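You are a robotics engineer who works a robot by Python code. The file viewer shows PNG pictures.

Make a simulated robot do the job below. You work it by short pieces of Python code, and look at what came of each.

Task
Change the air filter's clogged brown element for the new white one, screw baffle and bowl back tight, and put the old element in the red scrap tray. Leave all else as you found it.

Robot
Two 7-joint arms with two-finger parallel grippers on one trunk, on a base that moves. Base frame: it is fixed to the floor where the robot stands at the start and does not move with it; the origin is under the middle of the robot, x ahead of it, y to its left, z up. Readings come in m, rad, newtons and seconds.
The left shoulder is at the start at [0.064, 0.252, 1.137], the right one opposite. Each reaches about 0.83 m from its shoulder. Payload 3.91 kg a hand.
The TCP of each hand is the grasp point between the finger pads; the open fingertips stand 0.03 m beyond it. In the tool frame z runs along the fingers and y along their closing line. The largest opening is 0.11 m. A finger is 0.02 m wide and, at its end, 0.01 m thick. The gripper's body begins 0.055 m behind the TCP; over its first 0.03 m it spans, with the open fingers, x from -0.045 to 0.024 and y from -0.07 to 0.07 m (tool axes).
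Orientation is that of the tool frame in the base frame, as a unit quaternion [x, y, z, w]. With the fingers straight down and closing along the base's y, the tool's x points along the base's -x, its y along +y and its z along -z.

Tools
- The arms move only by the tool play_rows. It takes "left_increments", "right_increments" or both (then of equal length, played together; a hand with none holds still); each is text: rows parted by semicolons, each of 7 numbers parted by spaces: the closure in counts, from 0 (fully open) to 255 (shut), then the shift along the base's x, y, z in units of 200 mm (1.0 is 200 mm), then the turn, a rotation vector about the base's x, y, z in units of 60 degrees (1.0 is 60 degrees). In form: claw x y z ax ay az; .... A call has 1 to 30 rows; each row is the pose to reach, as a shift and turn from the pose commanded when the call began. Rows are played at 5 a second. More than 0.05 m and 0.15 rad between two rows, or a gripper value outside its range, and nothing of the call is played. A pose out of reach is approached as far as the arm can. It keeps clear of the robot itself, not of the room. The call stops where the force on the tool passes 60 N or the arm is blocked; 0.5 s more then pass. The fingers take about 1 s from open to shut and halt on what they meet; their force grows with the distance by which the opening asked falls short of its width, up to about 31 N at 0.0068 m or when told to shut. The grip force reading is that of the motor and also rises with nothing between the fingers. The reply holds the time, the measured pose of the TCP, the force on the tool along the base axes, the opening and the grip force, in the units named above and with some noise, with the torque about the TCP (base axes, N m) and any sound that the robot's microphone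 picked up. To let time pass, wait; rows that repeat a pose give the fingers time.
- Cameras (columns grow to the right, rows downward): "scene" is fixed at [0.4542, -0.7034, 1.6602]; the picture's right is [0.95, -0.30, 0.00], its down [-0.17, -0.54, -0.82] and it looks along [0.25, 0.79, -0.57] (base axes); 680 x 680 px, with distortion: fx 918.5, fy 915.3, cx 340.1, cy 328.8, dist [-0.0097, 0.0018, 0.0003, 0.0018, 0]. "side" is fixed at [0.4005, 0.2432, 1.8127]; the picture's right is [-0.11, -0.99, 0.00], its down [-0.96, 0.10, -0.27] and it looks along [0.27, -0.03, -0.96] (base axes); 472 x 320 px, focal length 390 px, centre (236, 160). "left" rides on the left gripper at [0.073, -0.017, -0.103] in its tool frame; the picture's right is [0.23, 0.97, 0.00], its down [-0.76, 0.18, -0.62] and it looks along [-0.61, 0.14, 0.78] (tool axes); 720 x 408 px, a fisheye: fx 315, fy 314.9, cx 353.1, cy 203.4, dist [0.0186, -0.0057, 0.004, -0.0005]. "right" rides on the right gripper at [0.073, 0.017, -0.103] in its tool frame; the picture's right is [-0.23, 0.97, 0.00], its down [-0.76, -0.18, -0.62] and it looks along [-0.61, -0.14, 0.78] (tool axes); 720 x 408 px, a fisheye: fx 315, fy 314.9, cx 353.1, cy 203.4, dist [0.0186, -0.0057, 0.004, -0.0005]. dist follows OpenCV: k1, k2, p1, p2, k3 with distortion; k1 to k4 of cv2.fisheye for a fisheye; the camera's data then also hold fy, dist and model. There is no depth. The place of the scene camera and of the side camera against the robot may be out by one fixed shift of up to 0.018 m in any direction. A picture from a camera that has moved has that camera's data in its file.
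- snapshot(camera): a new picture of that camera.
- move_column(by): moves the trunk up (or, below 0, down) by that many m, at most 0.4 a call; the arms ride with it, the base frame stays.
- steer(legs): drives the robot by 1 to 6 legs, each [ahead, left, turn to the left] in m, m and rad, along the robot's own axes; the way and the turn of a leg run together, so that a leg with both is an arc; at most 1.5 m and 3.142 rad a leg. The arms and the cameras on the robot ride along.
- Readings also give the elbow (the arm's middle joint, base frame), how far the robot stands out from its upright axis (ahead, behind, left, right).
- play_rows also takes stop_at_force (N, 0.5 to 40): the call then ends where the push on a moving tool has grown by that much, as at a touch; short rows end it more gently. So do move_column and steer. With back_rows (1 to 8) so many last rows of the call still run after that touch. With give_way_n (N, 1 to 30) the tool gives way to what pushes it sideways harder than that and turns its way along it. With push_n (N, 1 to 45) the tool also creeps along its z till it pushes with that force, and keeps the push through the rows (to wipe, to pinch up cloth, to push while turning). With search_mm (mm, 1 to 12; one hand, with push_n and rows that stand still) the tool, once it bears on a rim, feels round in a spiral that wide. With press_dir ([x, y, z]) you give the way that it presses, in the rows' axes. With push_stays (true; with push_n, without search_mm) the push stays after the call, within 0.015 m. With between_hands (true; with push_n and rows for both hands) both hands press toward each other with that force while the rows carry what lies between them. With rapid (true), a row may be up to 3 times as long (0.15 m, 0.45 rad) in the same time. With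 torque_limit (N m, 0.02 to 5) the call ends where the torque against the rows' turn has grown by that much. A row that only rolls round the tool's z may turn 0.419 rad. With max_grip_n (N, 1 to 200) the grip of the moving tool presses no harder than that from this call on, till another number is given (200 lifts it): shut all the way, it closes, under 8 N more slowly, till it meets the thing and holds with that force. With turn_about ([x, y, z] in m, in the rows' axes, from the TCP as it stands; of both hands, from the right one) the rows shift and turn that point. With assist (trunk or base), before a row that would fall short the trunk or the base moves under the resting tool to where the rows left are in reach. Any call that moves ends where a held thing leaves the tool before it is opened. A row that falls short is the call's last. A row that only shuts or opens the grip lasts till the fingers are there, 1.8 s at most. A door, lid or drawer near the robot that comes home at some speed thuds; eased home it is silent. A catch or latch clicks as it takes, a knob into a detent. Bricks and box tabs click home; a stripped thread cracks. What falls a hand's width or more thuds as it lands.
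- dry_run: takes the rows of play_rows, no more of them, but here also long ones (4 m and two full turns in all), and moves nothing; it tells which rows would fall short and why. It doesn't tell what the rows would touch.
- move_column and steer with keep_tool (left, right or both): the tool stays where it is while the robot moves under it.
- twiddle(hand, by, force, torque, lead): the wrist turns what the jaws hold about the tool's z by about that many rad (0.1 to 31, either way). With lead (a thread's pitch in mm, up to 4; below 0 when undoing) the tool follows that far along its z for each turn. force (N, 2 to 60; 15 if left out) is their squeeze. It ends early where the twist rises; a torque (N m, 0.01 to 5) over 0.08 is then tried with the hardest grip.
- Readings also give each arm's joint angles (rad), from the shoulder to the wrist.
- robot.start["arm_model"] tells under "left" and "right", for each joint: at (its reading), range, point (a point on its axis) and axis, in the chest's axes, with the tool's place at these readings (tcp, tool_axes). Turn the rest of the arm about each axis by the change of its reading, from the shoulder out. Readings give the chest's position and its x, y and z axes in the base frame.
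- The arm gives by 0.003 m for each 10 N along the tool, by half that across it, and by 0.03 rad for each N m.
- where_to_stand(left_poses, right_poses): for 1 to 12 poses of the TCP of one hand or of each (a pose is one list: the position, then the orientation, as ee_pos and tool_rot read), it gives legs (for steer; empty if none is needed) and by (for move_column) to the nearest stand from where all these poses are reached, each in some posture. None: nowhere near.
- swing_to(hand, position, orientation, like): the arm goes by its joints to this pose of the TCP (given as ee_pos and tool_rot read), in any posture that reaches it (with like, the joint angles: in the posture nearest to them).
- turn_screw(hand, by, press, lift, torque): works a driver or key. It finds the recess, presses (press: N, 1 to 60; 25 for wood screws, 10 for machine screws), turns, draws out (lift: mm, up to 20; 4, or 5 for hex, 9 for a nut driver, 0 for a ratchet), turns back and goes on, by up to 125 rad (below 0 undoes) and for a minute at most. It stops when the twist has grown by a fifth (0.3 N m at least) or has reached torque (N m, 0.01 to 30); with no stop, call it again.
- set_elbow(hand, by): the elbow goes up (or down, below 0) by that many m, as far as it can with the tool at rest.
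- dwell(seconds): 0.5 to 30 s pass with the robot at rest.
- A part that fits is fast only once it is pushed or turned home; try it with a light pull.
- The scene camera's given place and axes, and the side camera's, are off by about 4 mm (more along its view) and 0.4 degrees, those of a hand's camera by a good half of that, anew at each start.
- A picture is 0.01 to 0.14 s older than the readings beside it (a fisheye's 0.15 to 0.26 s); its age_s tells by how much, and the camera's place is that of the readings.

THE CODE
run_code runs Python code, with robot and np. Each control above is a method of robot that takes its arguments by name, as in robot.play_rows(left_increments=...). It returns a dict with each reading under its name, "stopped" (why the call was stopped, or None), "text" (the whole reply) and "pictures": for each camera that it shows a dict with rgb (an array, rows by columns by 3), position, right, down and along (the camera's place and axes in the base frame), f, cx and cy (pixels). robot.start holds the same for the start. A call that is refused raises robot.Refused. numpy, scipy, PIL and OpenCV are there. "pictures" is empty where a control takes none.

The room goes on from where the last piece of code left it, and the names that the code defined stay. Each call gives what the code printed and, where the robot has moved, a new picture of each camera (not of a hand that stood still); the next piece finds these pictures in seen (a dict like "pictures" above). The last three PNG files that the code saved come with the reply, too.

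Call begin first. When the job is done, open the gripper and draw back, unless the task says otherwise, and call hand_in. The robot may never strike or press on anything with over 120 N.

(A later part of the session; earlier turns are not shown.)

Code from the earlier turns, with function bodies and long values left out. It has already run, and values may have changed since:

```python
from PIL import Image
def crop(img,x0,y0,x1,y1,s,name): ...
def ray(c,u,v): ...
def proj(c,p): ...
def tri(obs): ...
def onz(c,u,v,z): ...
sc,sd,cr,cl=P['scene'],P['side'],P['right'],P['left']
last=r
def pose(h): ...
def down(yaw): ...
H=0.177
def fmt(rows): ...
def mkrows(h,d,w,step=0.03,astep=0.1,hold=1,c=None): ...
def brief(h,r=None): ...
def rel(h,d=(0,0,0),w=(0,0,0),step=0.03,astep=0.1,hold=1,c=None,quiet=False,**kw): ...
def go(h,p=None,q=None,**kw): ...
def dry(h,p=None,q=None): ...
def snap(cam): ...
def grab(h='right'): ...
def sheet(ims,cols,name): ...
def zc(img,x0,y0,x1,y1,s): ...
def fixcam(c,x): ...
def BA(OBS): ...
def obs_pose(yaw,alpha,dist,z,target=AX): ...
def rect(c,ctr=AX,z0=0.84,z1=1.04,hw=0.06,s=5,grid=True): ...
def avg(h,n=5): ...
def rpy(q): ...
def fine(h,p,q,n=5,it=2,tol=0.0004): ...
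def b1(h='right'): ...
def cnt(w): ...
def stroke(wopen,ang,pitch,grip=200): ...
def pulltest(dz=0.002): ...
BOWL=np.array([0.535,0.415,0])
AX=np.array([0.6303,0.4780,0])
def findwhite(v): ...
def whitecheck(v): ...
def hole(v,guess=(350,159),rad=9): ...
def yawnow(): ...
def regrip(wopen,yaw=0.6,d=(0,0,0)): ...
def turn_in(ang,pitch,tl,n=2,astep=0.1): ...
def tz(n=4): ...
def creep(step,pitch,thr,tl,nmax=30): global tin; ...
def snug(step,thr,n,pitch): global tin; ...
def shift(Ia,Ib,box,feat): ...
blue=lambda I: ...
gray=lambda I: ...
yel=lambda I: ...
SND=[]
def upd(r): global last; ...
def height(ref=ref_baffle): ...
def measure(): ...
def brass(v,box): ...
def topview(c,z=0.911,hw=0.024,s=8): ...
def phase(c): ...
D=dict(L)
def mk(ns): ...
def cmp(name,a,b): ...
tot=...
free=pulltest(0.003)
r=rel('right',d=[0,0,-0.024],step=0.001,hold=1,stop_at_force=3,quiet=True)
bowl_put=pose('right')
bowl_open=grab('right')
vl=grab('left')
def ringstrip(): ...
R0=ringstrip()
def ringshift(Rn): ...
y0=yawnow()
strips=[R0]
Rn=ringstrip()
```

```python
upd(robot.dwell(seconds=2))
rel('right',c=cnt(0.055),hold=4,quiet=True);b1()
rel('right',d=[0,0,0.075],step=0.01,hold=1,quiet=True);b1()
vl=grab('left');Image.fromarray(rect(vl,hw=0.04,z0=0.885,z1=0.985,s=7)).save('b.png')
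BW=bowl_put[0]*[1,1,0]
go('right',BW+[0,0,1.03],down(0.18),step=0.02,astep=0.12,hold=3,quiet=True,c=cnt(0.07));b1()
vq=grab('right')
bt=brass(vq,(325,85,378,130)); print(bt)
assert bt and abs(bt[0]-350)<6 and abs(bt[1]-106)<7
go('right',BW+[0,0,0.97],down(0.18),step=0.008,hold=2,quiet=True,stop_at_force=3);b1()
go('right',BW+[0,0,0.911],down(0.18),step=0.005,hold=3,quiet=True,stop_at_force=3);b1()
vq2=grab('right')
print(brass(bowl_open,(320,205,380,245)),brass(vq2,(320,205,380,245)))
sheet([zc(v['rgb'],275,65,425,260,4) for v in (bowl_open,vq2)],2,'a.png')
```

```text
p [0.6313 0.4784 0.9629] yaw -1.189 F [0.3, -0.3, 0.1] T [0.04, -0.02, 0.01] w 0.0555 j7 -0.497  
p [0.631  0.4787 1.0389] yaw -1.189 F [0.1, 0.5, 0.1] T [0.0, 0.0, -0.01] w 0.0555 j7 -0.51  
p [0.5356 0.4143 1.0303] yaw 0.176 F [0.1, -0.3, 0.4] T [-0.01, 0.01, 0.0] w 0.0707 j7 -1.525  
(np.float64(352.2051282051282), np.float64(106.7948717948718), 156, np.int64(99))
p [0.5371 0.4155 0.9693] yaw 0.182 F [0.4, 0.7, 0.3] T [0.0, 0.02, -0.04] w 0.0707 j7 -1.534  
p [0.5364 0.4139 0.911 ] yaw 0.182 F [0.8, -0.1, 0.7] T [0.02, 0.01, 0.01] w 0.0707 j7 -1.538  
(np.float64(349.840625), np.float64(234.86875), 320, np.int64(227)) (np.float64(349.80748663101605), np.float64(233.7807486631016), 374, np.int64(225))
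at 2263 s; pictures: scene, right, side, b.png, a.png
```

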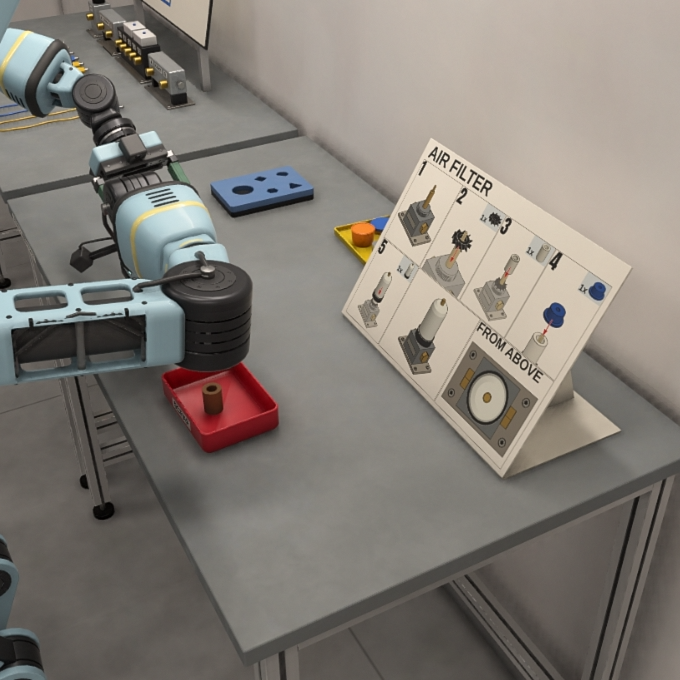

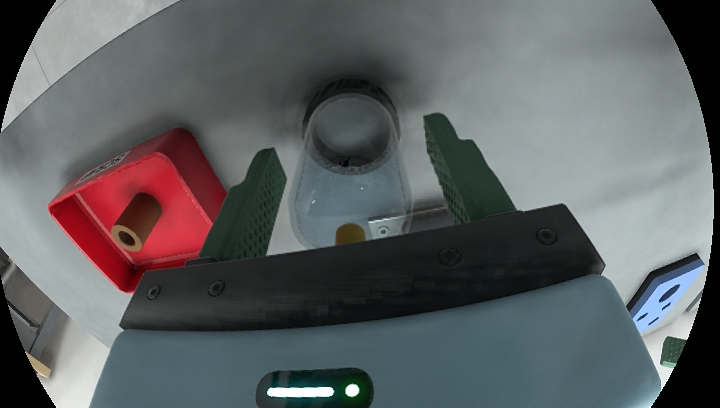

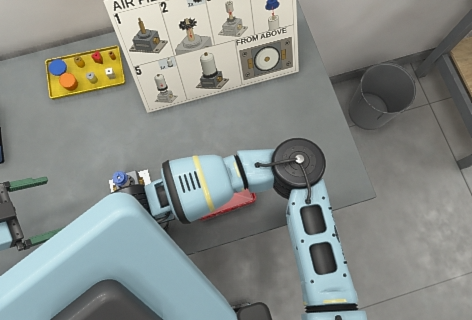

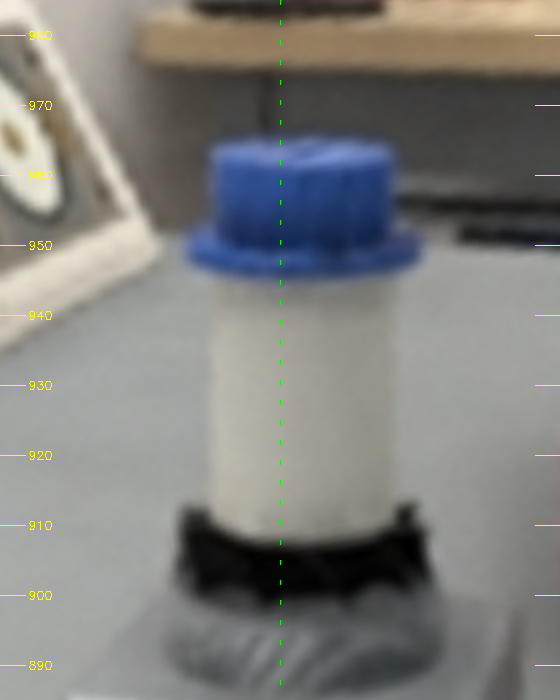

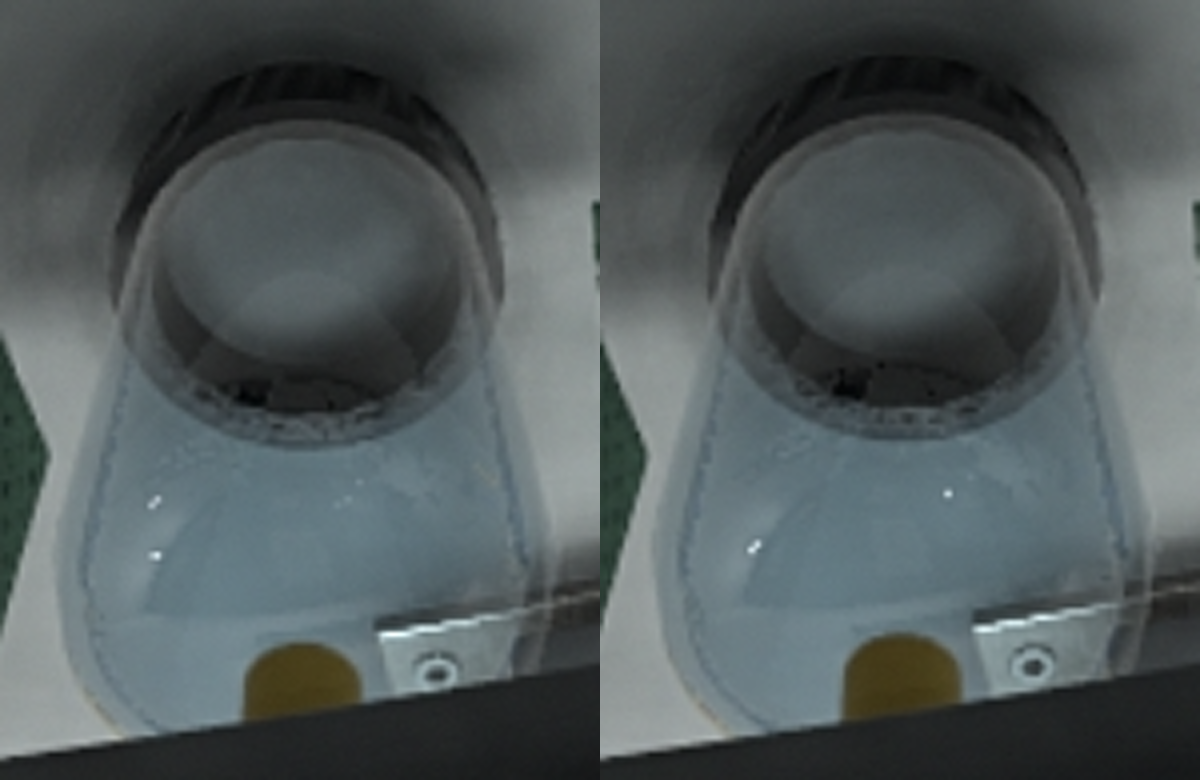

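```python
rel('right',c=cnt(0.053),hold=3,quiet=True)
rel('right',c=255,hold=6,max_grip_n=10,quiet=True);b1()
rel('right',c=255,hold=3,max_grip_n=200,quiet=True);b1()
assert 0.043<last['right_grip_width']<0.048
rel('right',d=[0,0,0.02],step=0.004,hold=1,quiet=True);b1()
rel('right',d=[0,0,0.12],step=0.015,hold=1,quiet=True);b1()
go('right',AX+[0,0,1.05],down(0.6),step=0.015,astep=0.08,hold=3,quiet=True);b1()
go('right',AX+[0,0,1.034],down(0.6),step=0.004,hold=3,quiet=True,stop_at_force=3);brief('right')
va=grab('left')
go('right',AX+[0,0,0.979],down(0.6),step=0.0022,hold=1,quiet=True,stop_at_force=3)
brief('right')
vl=grab('left')
sheet([rect(v,hw=0.04,z0=0.87,z1=1.0,s=7) for v in (va,vl)],2,'a.png')
```

```text
p [0.5364 0.4138 0.911 ] yaw 0.182 F [0.0, 0.3, -0.4] T [-0.03, -0.02, 0.03] w 0.0457 j7 -1.538  
p [0.5364 0.4138 0.911 ] yaw 0.182 F [-0.3, 0.6, -0.3] T [-0.03, -0.01, 0.01] w 0.0452 j7 -1.538  
p [0.5364 0.4132 0.9312] yaw 0.182 F [-0.3, 0.2, -1.4] T [-0.01, 0.01, -0.01] w 0.0452 j7 -1.534  
p [0.5353 0.4148 1.0501] yaw 0.182 F [-0.8, 0.2, 0.0] T [-0.03, 0.03, -0.04] w 0.0452 j7 -1.531  
p [0.6306 0.4771 1.051 ] yaw 0.595 F [0.6, 0.2, -0.6] T [-0.01, -0.01, -0.04] w 0.0452 j7 -2.295  
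right t 2274.6 p [0.63   0.4782 1.0335] rpy [0.0012 0.0038 0.603 ] F [-0.5, 0.0, -0.3] T [0.0, 0.0, 0.02] w 0.0452 g 29.2 j7 -2.3 stop None
    ["right joints allow a turn about the tool's z of: [5.236, -0.698]"]
right t 2280.5 p [0.63   0.4785 0.9793] rpy [0.0012 0.0038 0.603 ] F [-0.6, 0.0, -1.6] T [0.0, 0.03, -0.01] w 0.0452 g 30.0 j7 -2.293 stop None
    ["right joints allow a turn about the tool's z of: [5.236, -0.698]"]
at 2281 s; pictures: scene, right, side, a.png
```

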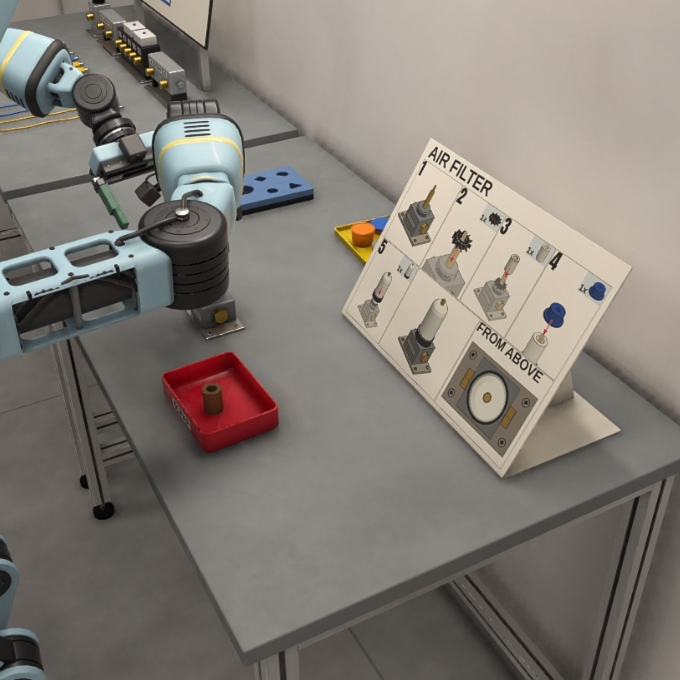

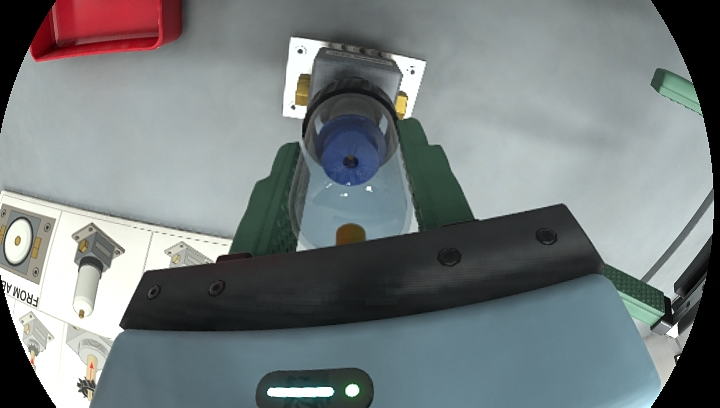

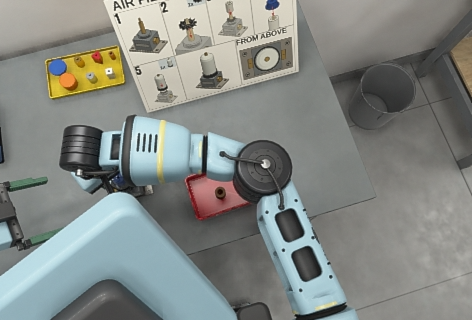

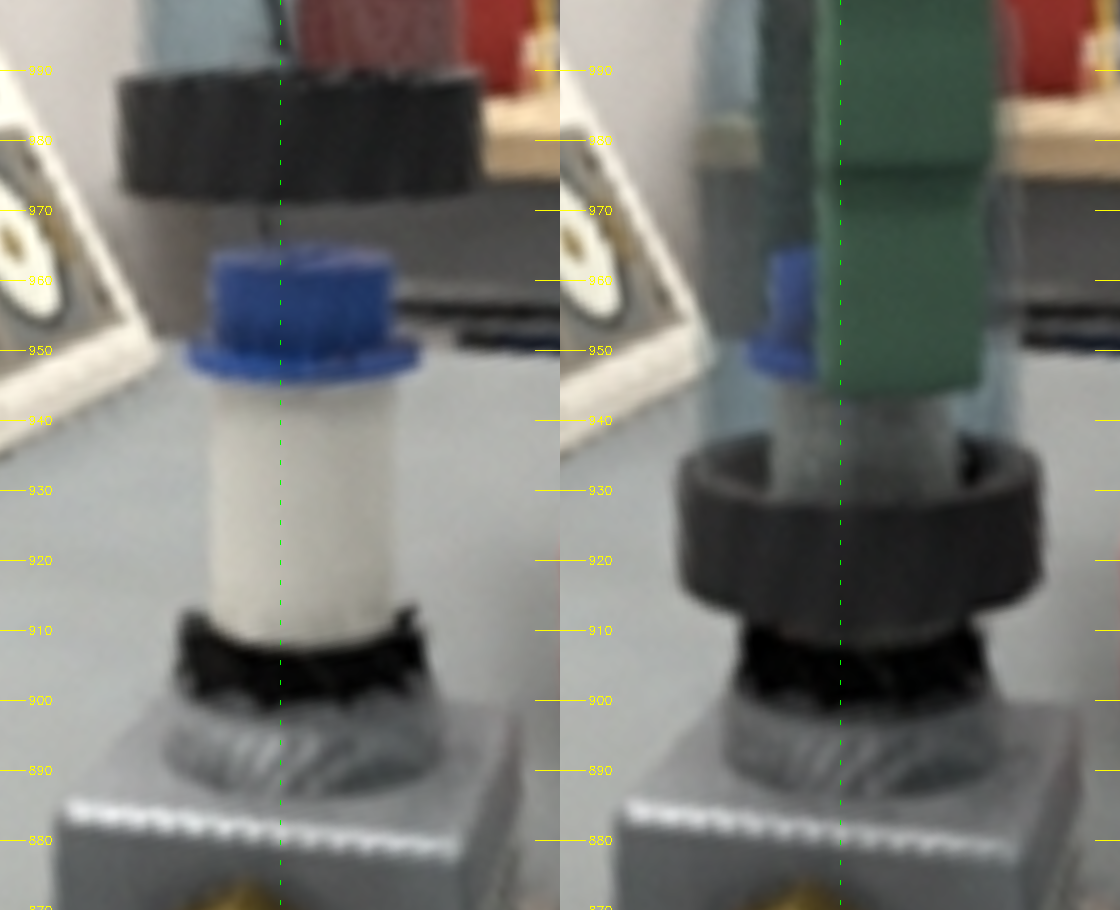

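```python
rel('right',d=[-0.0002,-0.0002,-0.023],step=0.0009,hold=2,quiet=True,stop_at_force=3);brief('right')
z=pose('right')[0][2]
assert last['stopped'] and 0.958<z<0.9625, z
rel('right',d=[0,0,-0.0014],hold=4,quiet=True);b1()
tin=0
t,st=turn_in(3.0,0.002,0.2,n=5,astep=0.08); tin+=t; print('total',tin)
if not st:
    regrip(0.057,d=(0,0,0.0006))
    t,st=turn_in(3.0,0.002,0.2); tin+=t; print('total',tin)
if not st:
    free=pulltest(0.003); print('free',free)
    if not free:
        for s in range(3):
            regrip(0.057)
            t,st=turn_in(3.0,0.002,0.2); tin+=t; print('total',tin)
            if st: break
print(SND)
```

```text
right t 2286.2 p [0.6294 0.4778 0.9606] rpy [-0.0007  0.0044  0.6011] F [-0.1, -2.2, 1.6] T [-0.07, -0.03, 0.01] w 0.0452 g 30.3 j7 -2.293 stop stopped in row 23 (right hand): the force on the tool changed by as much as was asked; the commanded pose now lies on the row's line, as far along as the tool got
    ["right joints allow a turn about the tool's z of: [5.411, -0.698]", "stopped in row 23 (right hand): the force on the tool changed by as much as was asked; the commanded pose now lies on the row's line, as far along as the tool got"]
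p [0.6294 0.4778 0.9606] yaw 0.601 F [-1.7, -2.5, 3.0] T [-0.22, 0.06, -0.01] w 0.0452 j7 -2.292  
p [0.6293 0.4781 0.9604] yaw 0.000 F [0.7, -4.0, 2.6] T [0.12, 0.28, 0.06] w 0.0452 j7 -1.693  
p [0.6288 0.4778 0.9603] yaw -0.597 F [0.1, -2.6, 1.9] T [0.03, 0.3, 0.0] w 0.0452 j7 -1.096  
p [0.629  0.4779 0.9601] yaw -1.201 F [-0.3, -0.4, 4.8] T [-0.03, 0.05, 0.06] w 0.0452 j7 -0.492  
p [0.6293 0.478  0.96  ] yaw -1.801 F [-0.8, -1.6, 4.7] T [0.19, -0.03, 0.02] w 0.0452 j7 0.106  
p [0.6288 0.4775 0.9596] yaw -2.399 F [-0.7, -0.3, 4.5] T [-0.01, 0.04, 0.05] w 0.0452 j7 0.702  
total 2.9998942614286355
p [0.6303 0.4793 0.959 ] yaw 0.599 F [2.4, 0.0, 0.7] T [-0.01, 0.03, -0.01] w 0.0442 j7 -2.288  
p [0.6302 0.4784 0.9574] yaw -0.898 F [1.7, -3.0, -1.0] T [0.05, -0.03, 0.04] w 0.0442 j7 -0.794  
p [0.6295 0.478  0.9575] yaw -2.401 F [-0.8, -3.1, 2.6] T [-0.01, 0.0, 0.05] w 0.0442 j7 0.705  
total 5.999739520149258
pull p [0.6296 0.478  0.9576] yaw -2.401 F [0.5, -2.5, -3.7] T [0.03, -0.08, 0.04] w 0.0442 j7 0.707  
free False
p [0.6298 0.4768 0.956 ] yaw 0.601 F [-1.0, -3.0, 0.1] T [0.0, 0.05, -0.02] w 0.0455 j7 -2.288  
p [0.6298 0.477  0.9557] yaw -0.900 F [0.6, 0.1, 0.5] T [0.0, -0.01, 0.0] w 0.0455 j7 -0.791  
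p [0.6304 0.4771 0.9565] yaw -2.399 F [0.9, -0.2, 0.0] T [-0.01, 0.01, 0.03] w 0.0455 j7 0.705  
total 8.99963233884609
p [0.6307 0.4772 0.9569] yaw 0.599 F [0.5, -0.7, 0.2] T [-0.02, -0.01, 0.0] w 0.0455 j7 -2.288  
p [0.6305 0.4767 0.9565] yaw -0.907 F [-0.1, -3.2, 0.4] T [0.02, 0.03, 0.03] w 0.0455 j7 -0.785  
p [0.63   0.4768 0.9562] yaw -2.401 F [-0.8, -2.5, 2.5] T [-0.01, -0.03, 0.03] w 0.0455 j7 0.709  
total 11.999477597566713
p [0.6305 0.4793 0.9554] yaw 0.599 F [-0.8, 1.3, 0.1] T [-0.02, -0.01, -0.02] w 0.0446 j7 -2.29  
p [0.6305 0.4792 0.9551] yaw -0.905 F [-0.6, -3.4, -1.0] T [0.12, 0.23, 0.06] w 0.0446 j7 -0.787  
p [0.6295 0.4782 0.9547] yaw -2.396 F [0.2, 0.3, 0.1] T [-0.01, 0.02, 0.02] w 0.0446 j7 0.703  
total 14.994275857619218
[]
at 2362 s; pictures: scene, right, side
```

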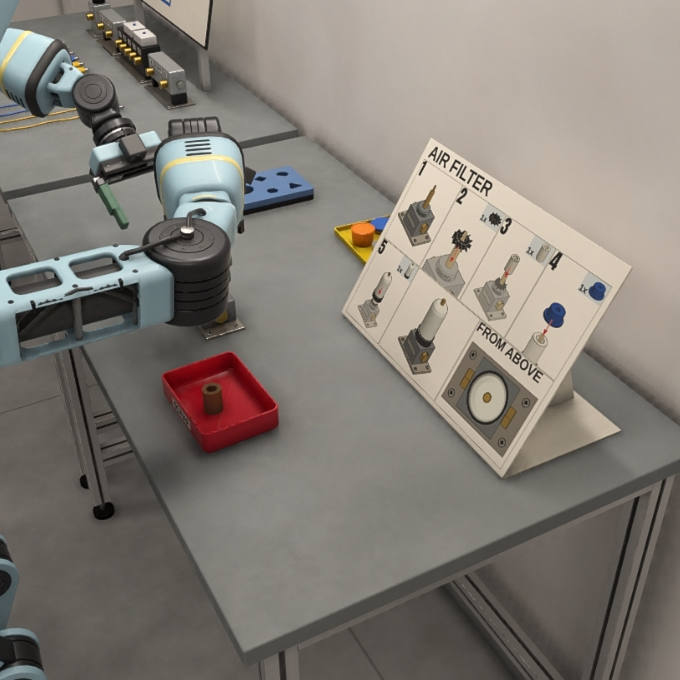

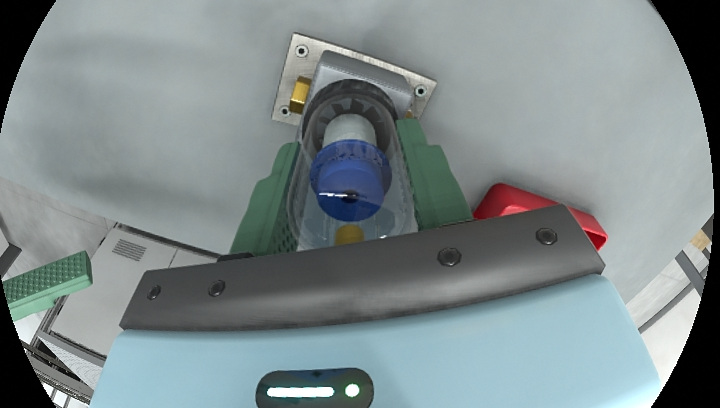

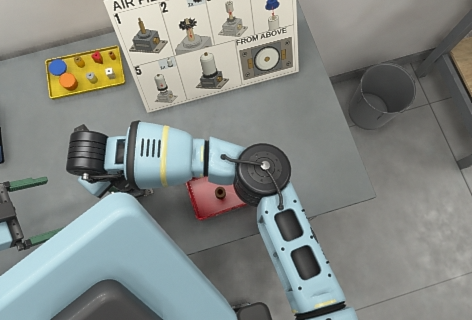

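```python
regrip(0.057)
t,st=turn_in(2.9,0.002,0.2,n=3); tin+=t; print('total',tin)
regrip(0.057)
res=creep(0.1,0.002,0.1,0.3,nmax=22); print(res)
if res=='tight':
    print(snug(0.03,0.31,20,0.002))
    print(snug(0.012,0.55,30,0.002))
print(SND)
```

```text
p [0.63   0.4787 0.9543] yaw 0.595 F [0.9, -0.8, -0.6] T [0.02, 0.03, 0.01] w 0.0451 j7 -2.285  
p [0.6303 0.4775 0.9544] yaw -0.374 F [-0.1, -3.8, 0.0] T [0.0, -0.01, 0.02] w 0.0451 j7 -1.316  
p [0.63   0.4773 0.9541] yaw -1.333 F [-0.5, -3.6, 1.3] T [0.02, -0.03, 0.05] w 0.0451 j7 -0.36  
p [0.6303 0.4788 0.9543] yaw -2.303 F [-0.9, -3.8, -0.2] T [0.03, -0.07, 0.06] w 0.0451 j7 0.607  
total 17.89198174327287
p [0.6306 0.4786 0.9528] yaw 0.601 F [0.1, 0.2, 0.3] T [-0.03, 0.02, -0.01] w 0.0453 j7 -2.286  
tot 17.99 T 0.010 F [-0.2, 0.1, -0.4] z 0.9527 
tot 18.09 T 0.035 F [3.3, -0.4, 0.1] z 0.9527 
tot 18.19 T 0.043 F [2.4, -0.3, -0.6] z 0.9527 
tot 18.29 T 0.018 F [0.0, -0.3, 0.0] z 0.9527 
tot 18.39 T 0.065 F [2.2, -0.2, 0.6] z 0.9527 
tot 18.49 T 0.155 F [0.5, 0.1, 0.4] z 0.9526 
tight
tot 18.517 T 0.170 F [3.3, 0.3, 0.9] -1.662 0.0453 
tot 18.549 T 0.200 F [0.5, -0.2, -0.5] -1.63 0.0453 
tot 18.579 T 0.237 F [2.3, -0.9, -0.1] -1.599 0.0453 
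tot 18.607 T 0.263 F [2.5, -0.1, -0.6] -1.573 0.0453 
tot 18.629 T 0.268 F [2.7, -0.5, 0.3] -1.546 0.0453 
tot 18.663 T 0.312 F [1.6, -3.8, 0.4] -1.515 0.0453 
tight
tot 18.671 T 0.320 F [1.2, -3.7, -0.1] -1.506 0.0453 
tot 18.685 T 0.323 F [3.2, -0.8, 0.0] -1.491 0.0453 
tot 18.697 T 0.333 F [0.5, 0.6, 0.3] -1.482 0.0453 
tot 18.712 T 0.335 F [1.4, 0.6, 0.6] -1.47 0.0453 
tot 18.722 T 0.363 F [-1.2, -2.8, 0.2] -1.459 0.0453 
tot 18.732 T 0.360 F [0.9, -4.3, 0.8] -1.447 0.0453 
tot 18.748 T 0.382 F [-1.0, -2.3, 0.2] -1.433 0.0453 
tot 18.758 T 0.395 F [0.8, -0.2, 0.6] -1.422 0.0453 
tot 18.768 T 0.400 F [-0.2, 0.6, -1.8] -1.412 0.0453 
tot 18.782 T 0.370 F [0.8, -0.2, 0.6] -1.398 0.0453 
tot 18.792 T 0.390 F [1.2, -0.1, 0.3] -1.389 0.0453 
tot 18.808 T 0.373 F [0.3, 0.9, 0.5] -1.374 0.0453 
tot 18.816 T 0.398 F [0.7, 0.2, -0.2] -1.365 0.0453 
tot 18.831 T 0.403 F [-1.3, -2.6, 0.0] -1.351 0.0453 
tot 18.843 T 0.400 F [-1.2, -2.9, 0.1] -1.34 0.0453 
tot 18.857 T 0.385 F [1.2, -3.1, 0.6] -1.323 0.0453 
tot 18.865 T 0.392 F [1.7, -2.9, 0.8] -1.314 0.0453 
tot 18.875 T 0.580 F [0.4, -3.2, 0.6] -1.304 0.0451 
tight
[]
at 2455 s; pictures: scene, right, side
```

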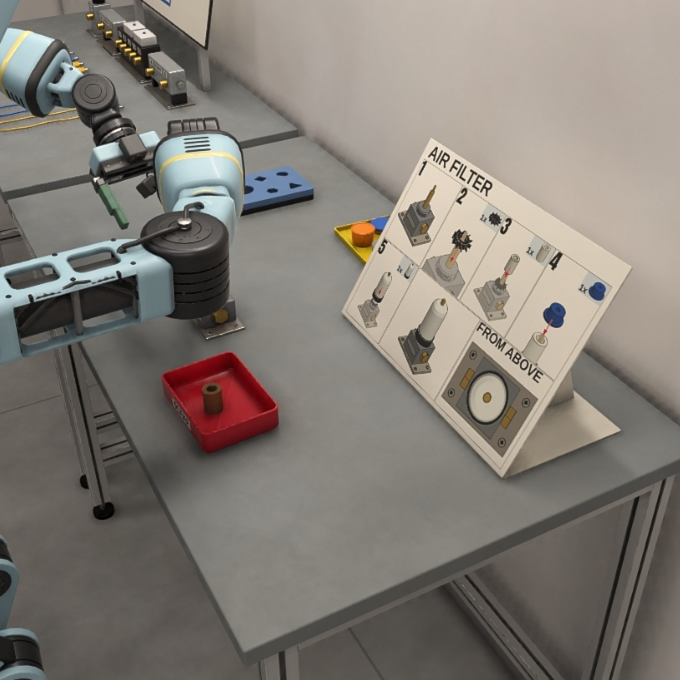

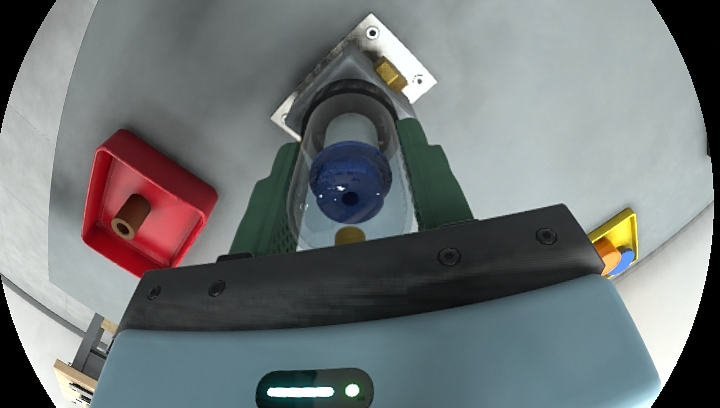

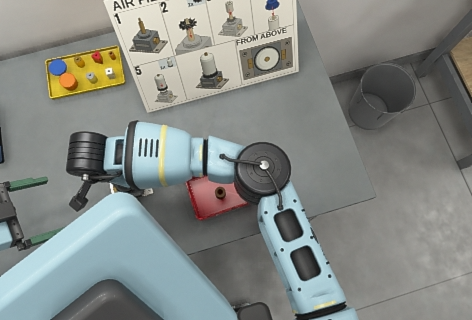

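```python
rel('right',c=cnt(0.075),hold=4,quiet=True);b1()
rel('right',c=0,hold=3,quiet=True)
rel('right',d=[0,0,0.13],step=0.012,hold=1,quiet=True);b1()
dry('right',[0.52,0.15,1.17],down(-0.1))
go('right',[0.52,0.15,1.17],down(-0.1),step=0.02,hold=2,quiet=True);b1()
vl=grab('left')
sheet([rect(v,hw=0.045,z0=0.86,z1=1.01,s=6) for v in (D[51],vl)],2,'a.png')
rel('left',d=[-0.04,0.1,0.1],step=0.02,hold=2,quiet=True);b1('left')
upd(robot.dwell(seconds=3))
s1=snap('scene');s2=snap('side')
sheet([sd['rgb'],s2['rgb']],2,'b.png')
print(SND)
```

```text
p [0.6304 0.4787 0.9526] yaw -0.401 F [-0.2, 0.6, 0.1] T [-0.04, 0.0, 0.01] w 0.0751 j7 -1.286  
p [0.63   0.4788 1.0823] yaw -0.401 F [0.1, -0.2, 0.3] T [0.0, 0.01, -0.03] w 0.1101 j7 -1.316  
every row is in reach
p [0.5203 0.1495 1.1708] yaw -0.100 F [-0.2, 0.2, 0.1] T [-0.01, 0.01, 0.0] w 0.1101 j7 -1.587  
p [0.5309 0.7297 1.0941] yaw -1.201 F [-0.4, -1.4, 0.8] T [0.0, 0.04, 0.01] w 0.1098 j7 -1.136  
[]
at 2470 s; pictures: scene, right, left, side, a.png, b.png
```

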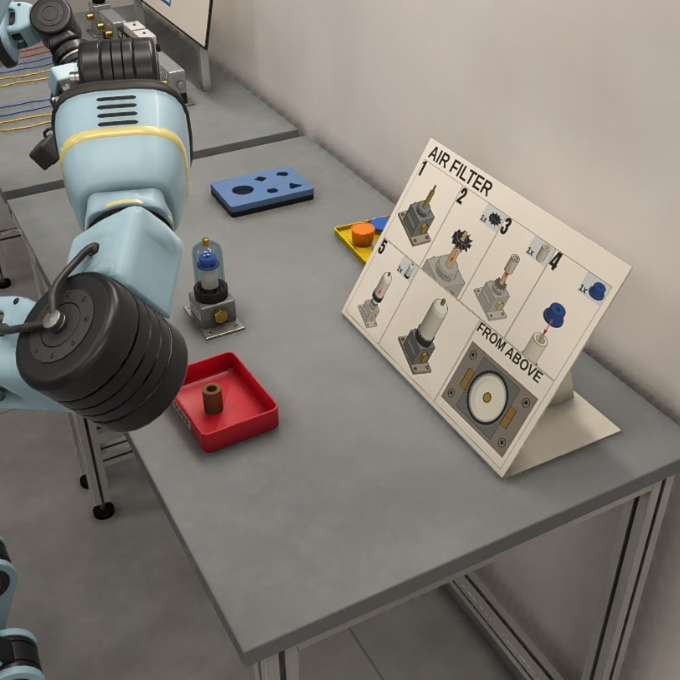

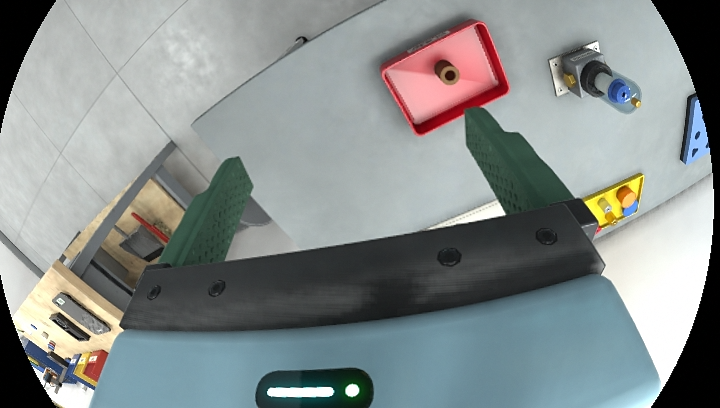

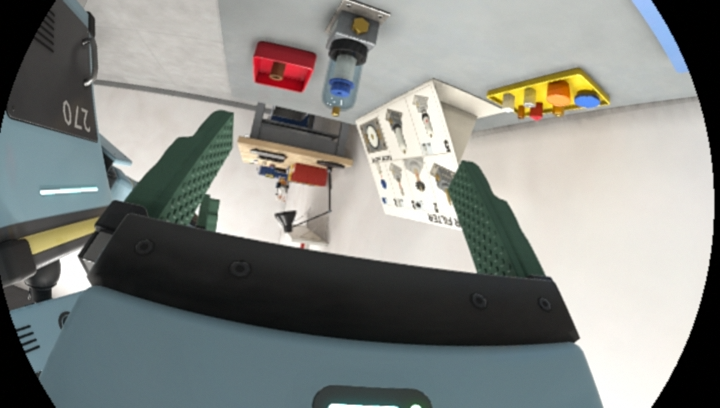

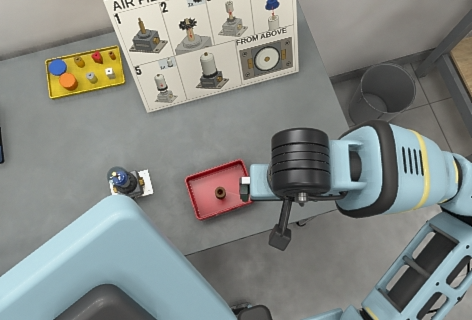

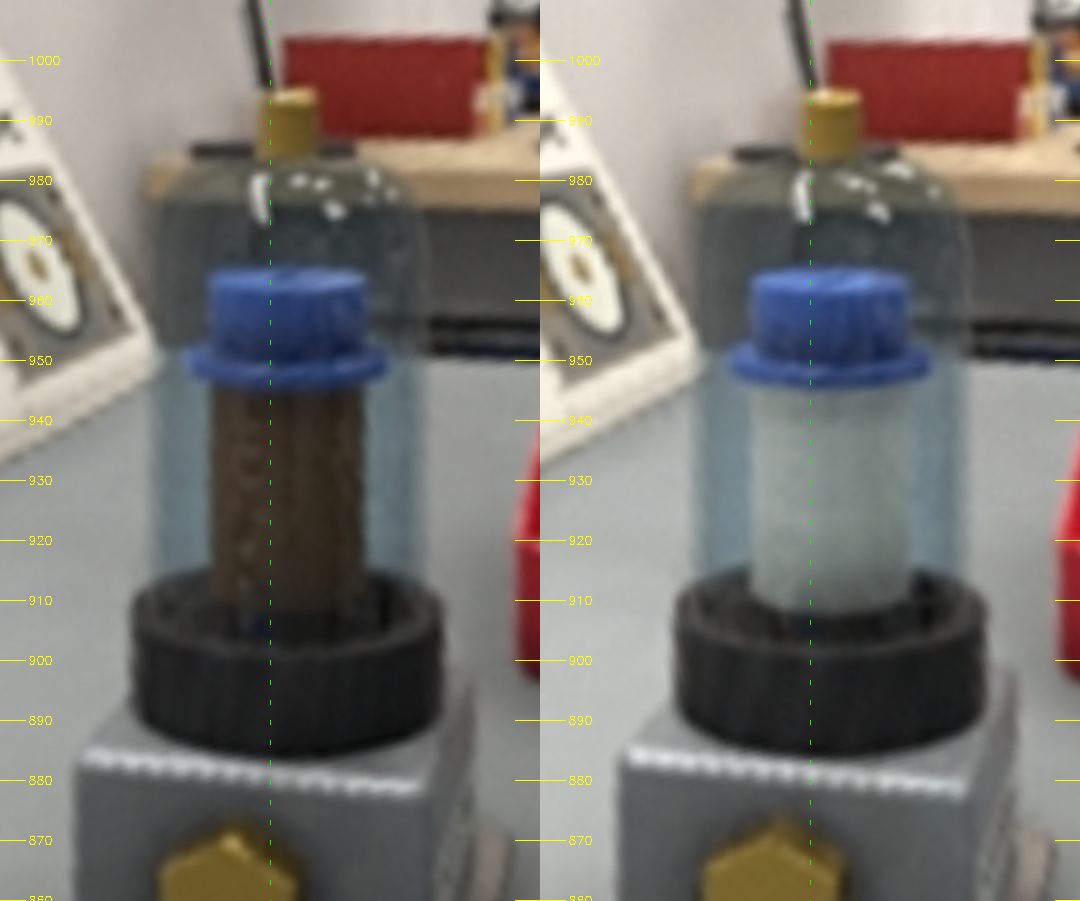

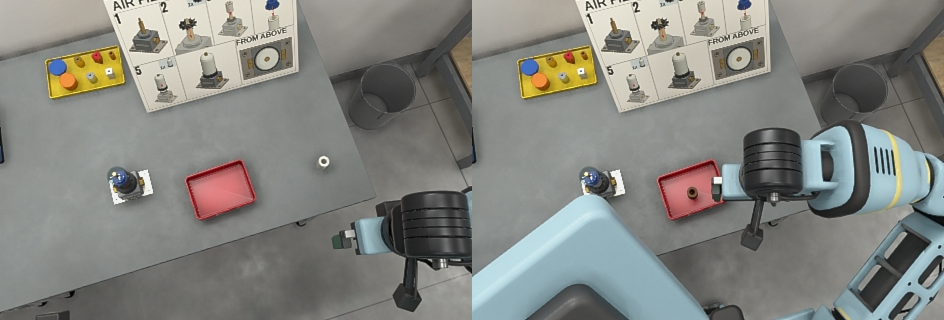

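Request:
hand_in()

```text
Handed in.
```

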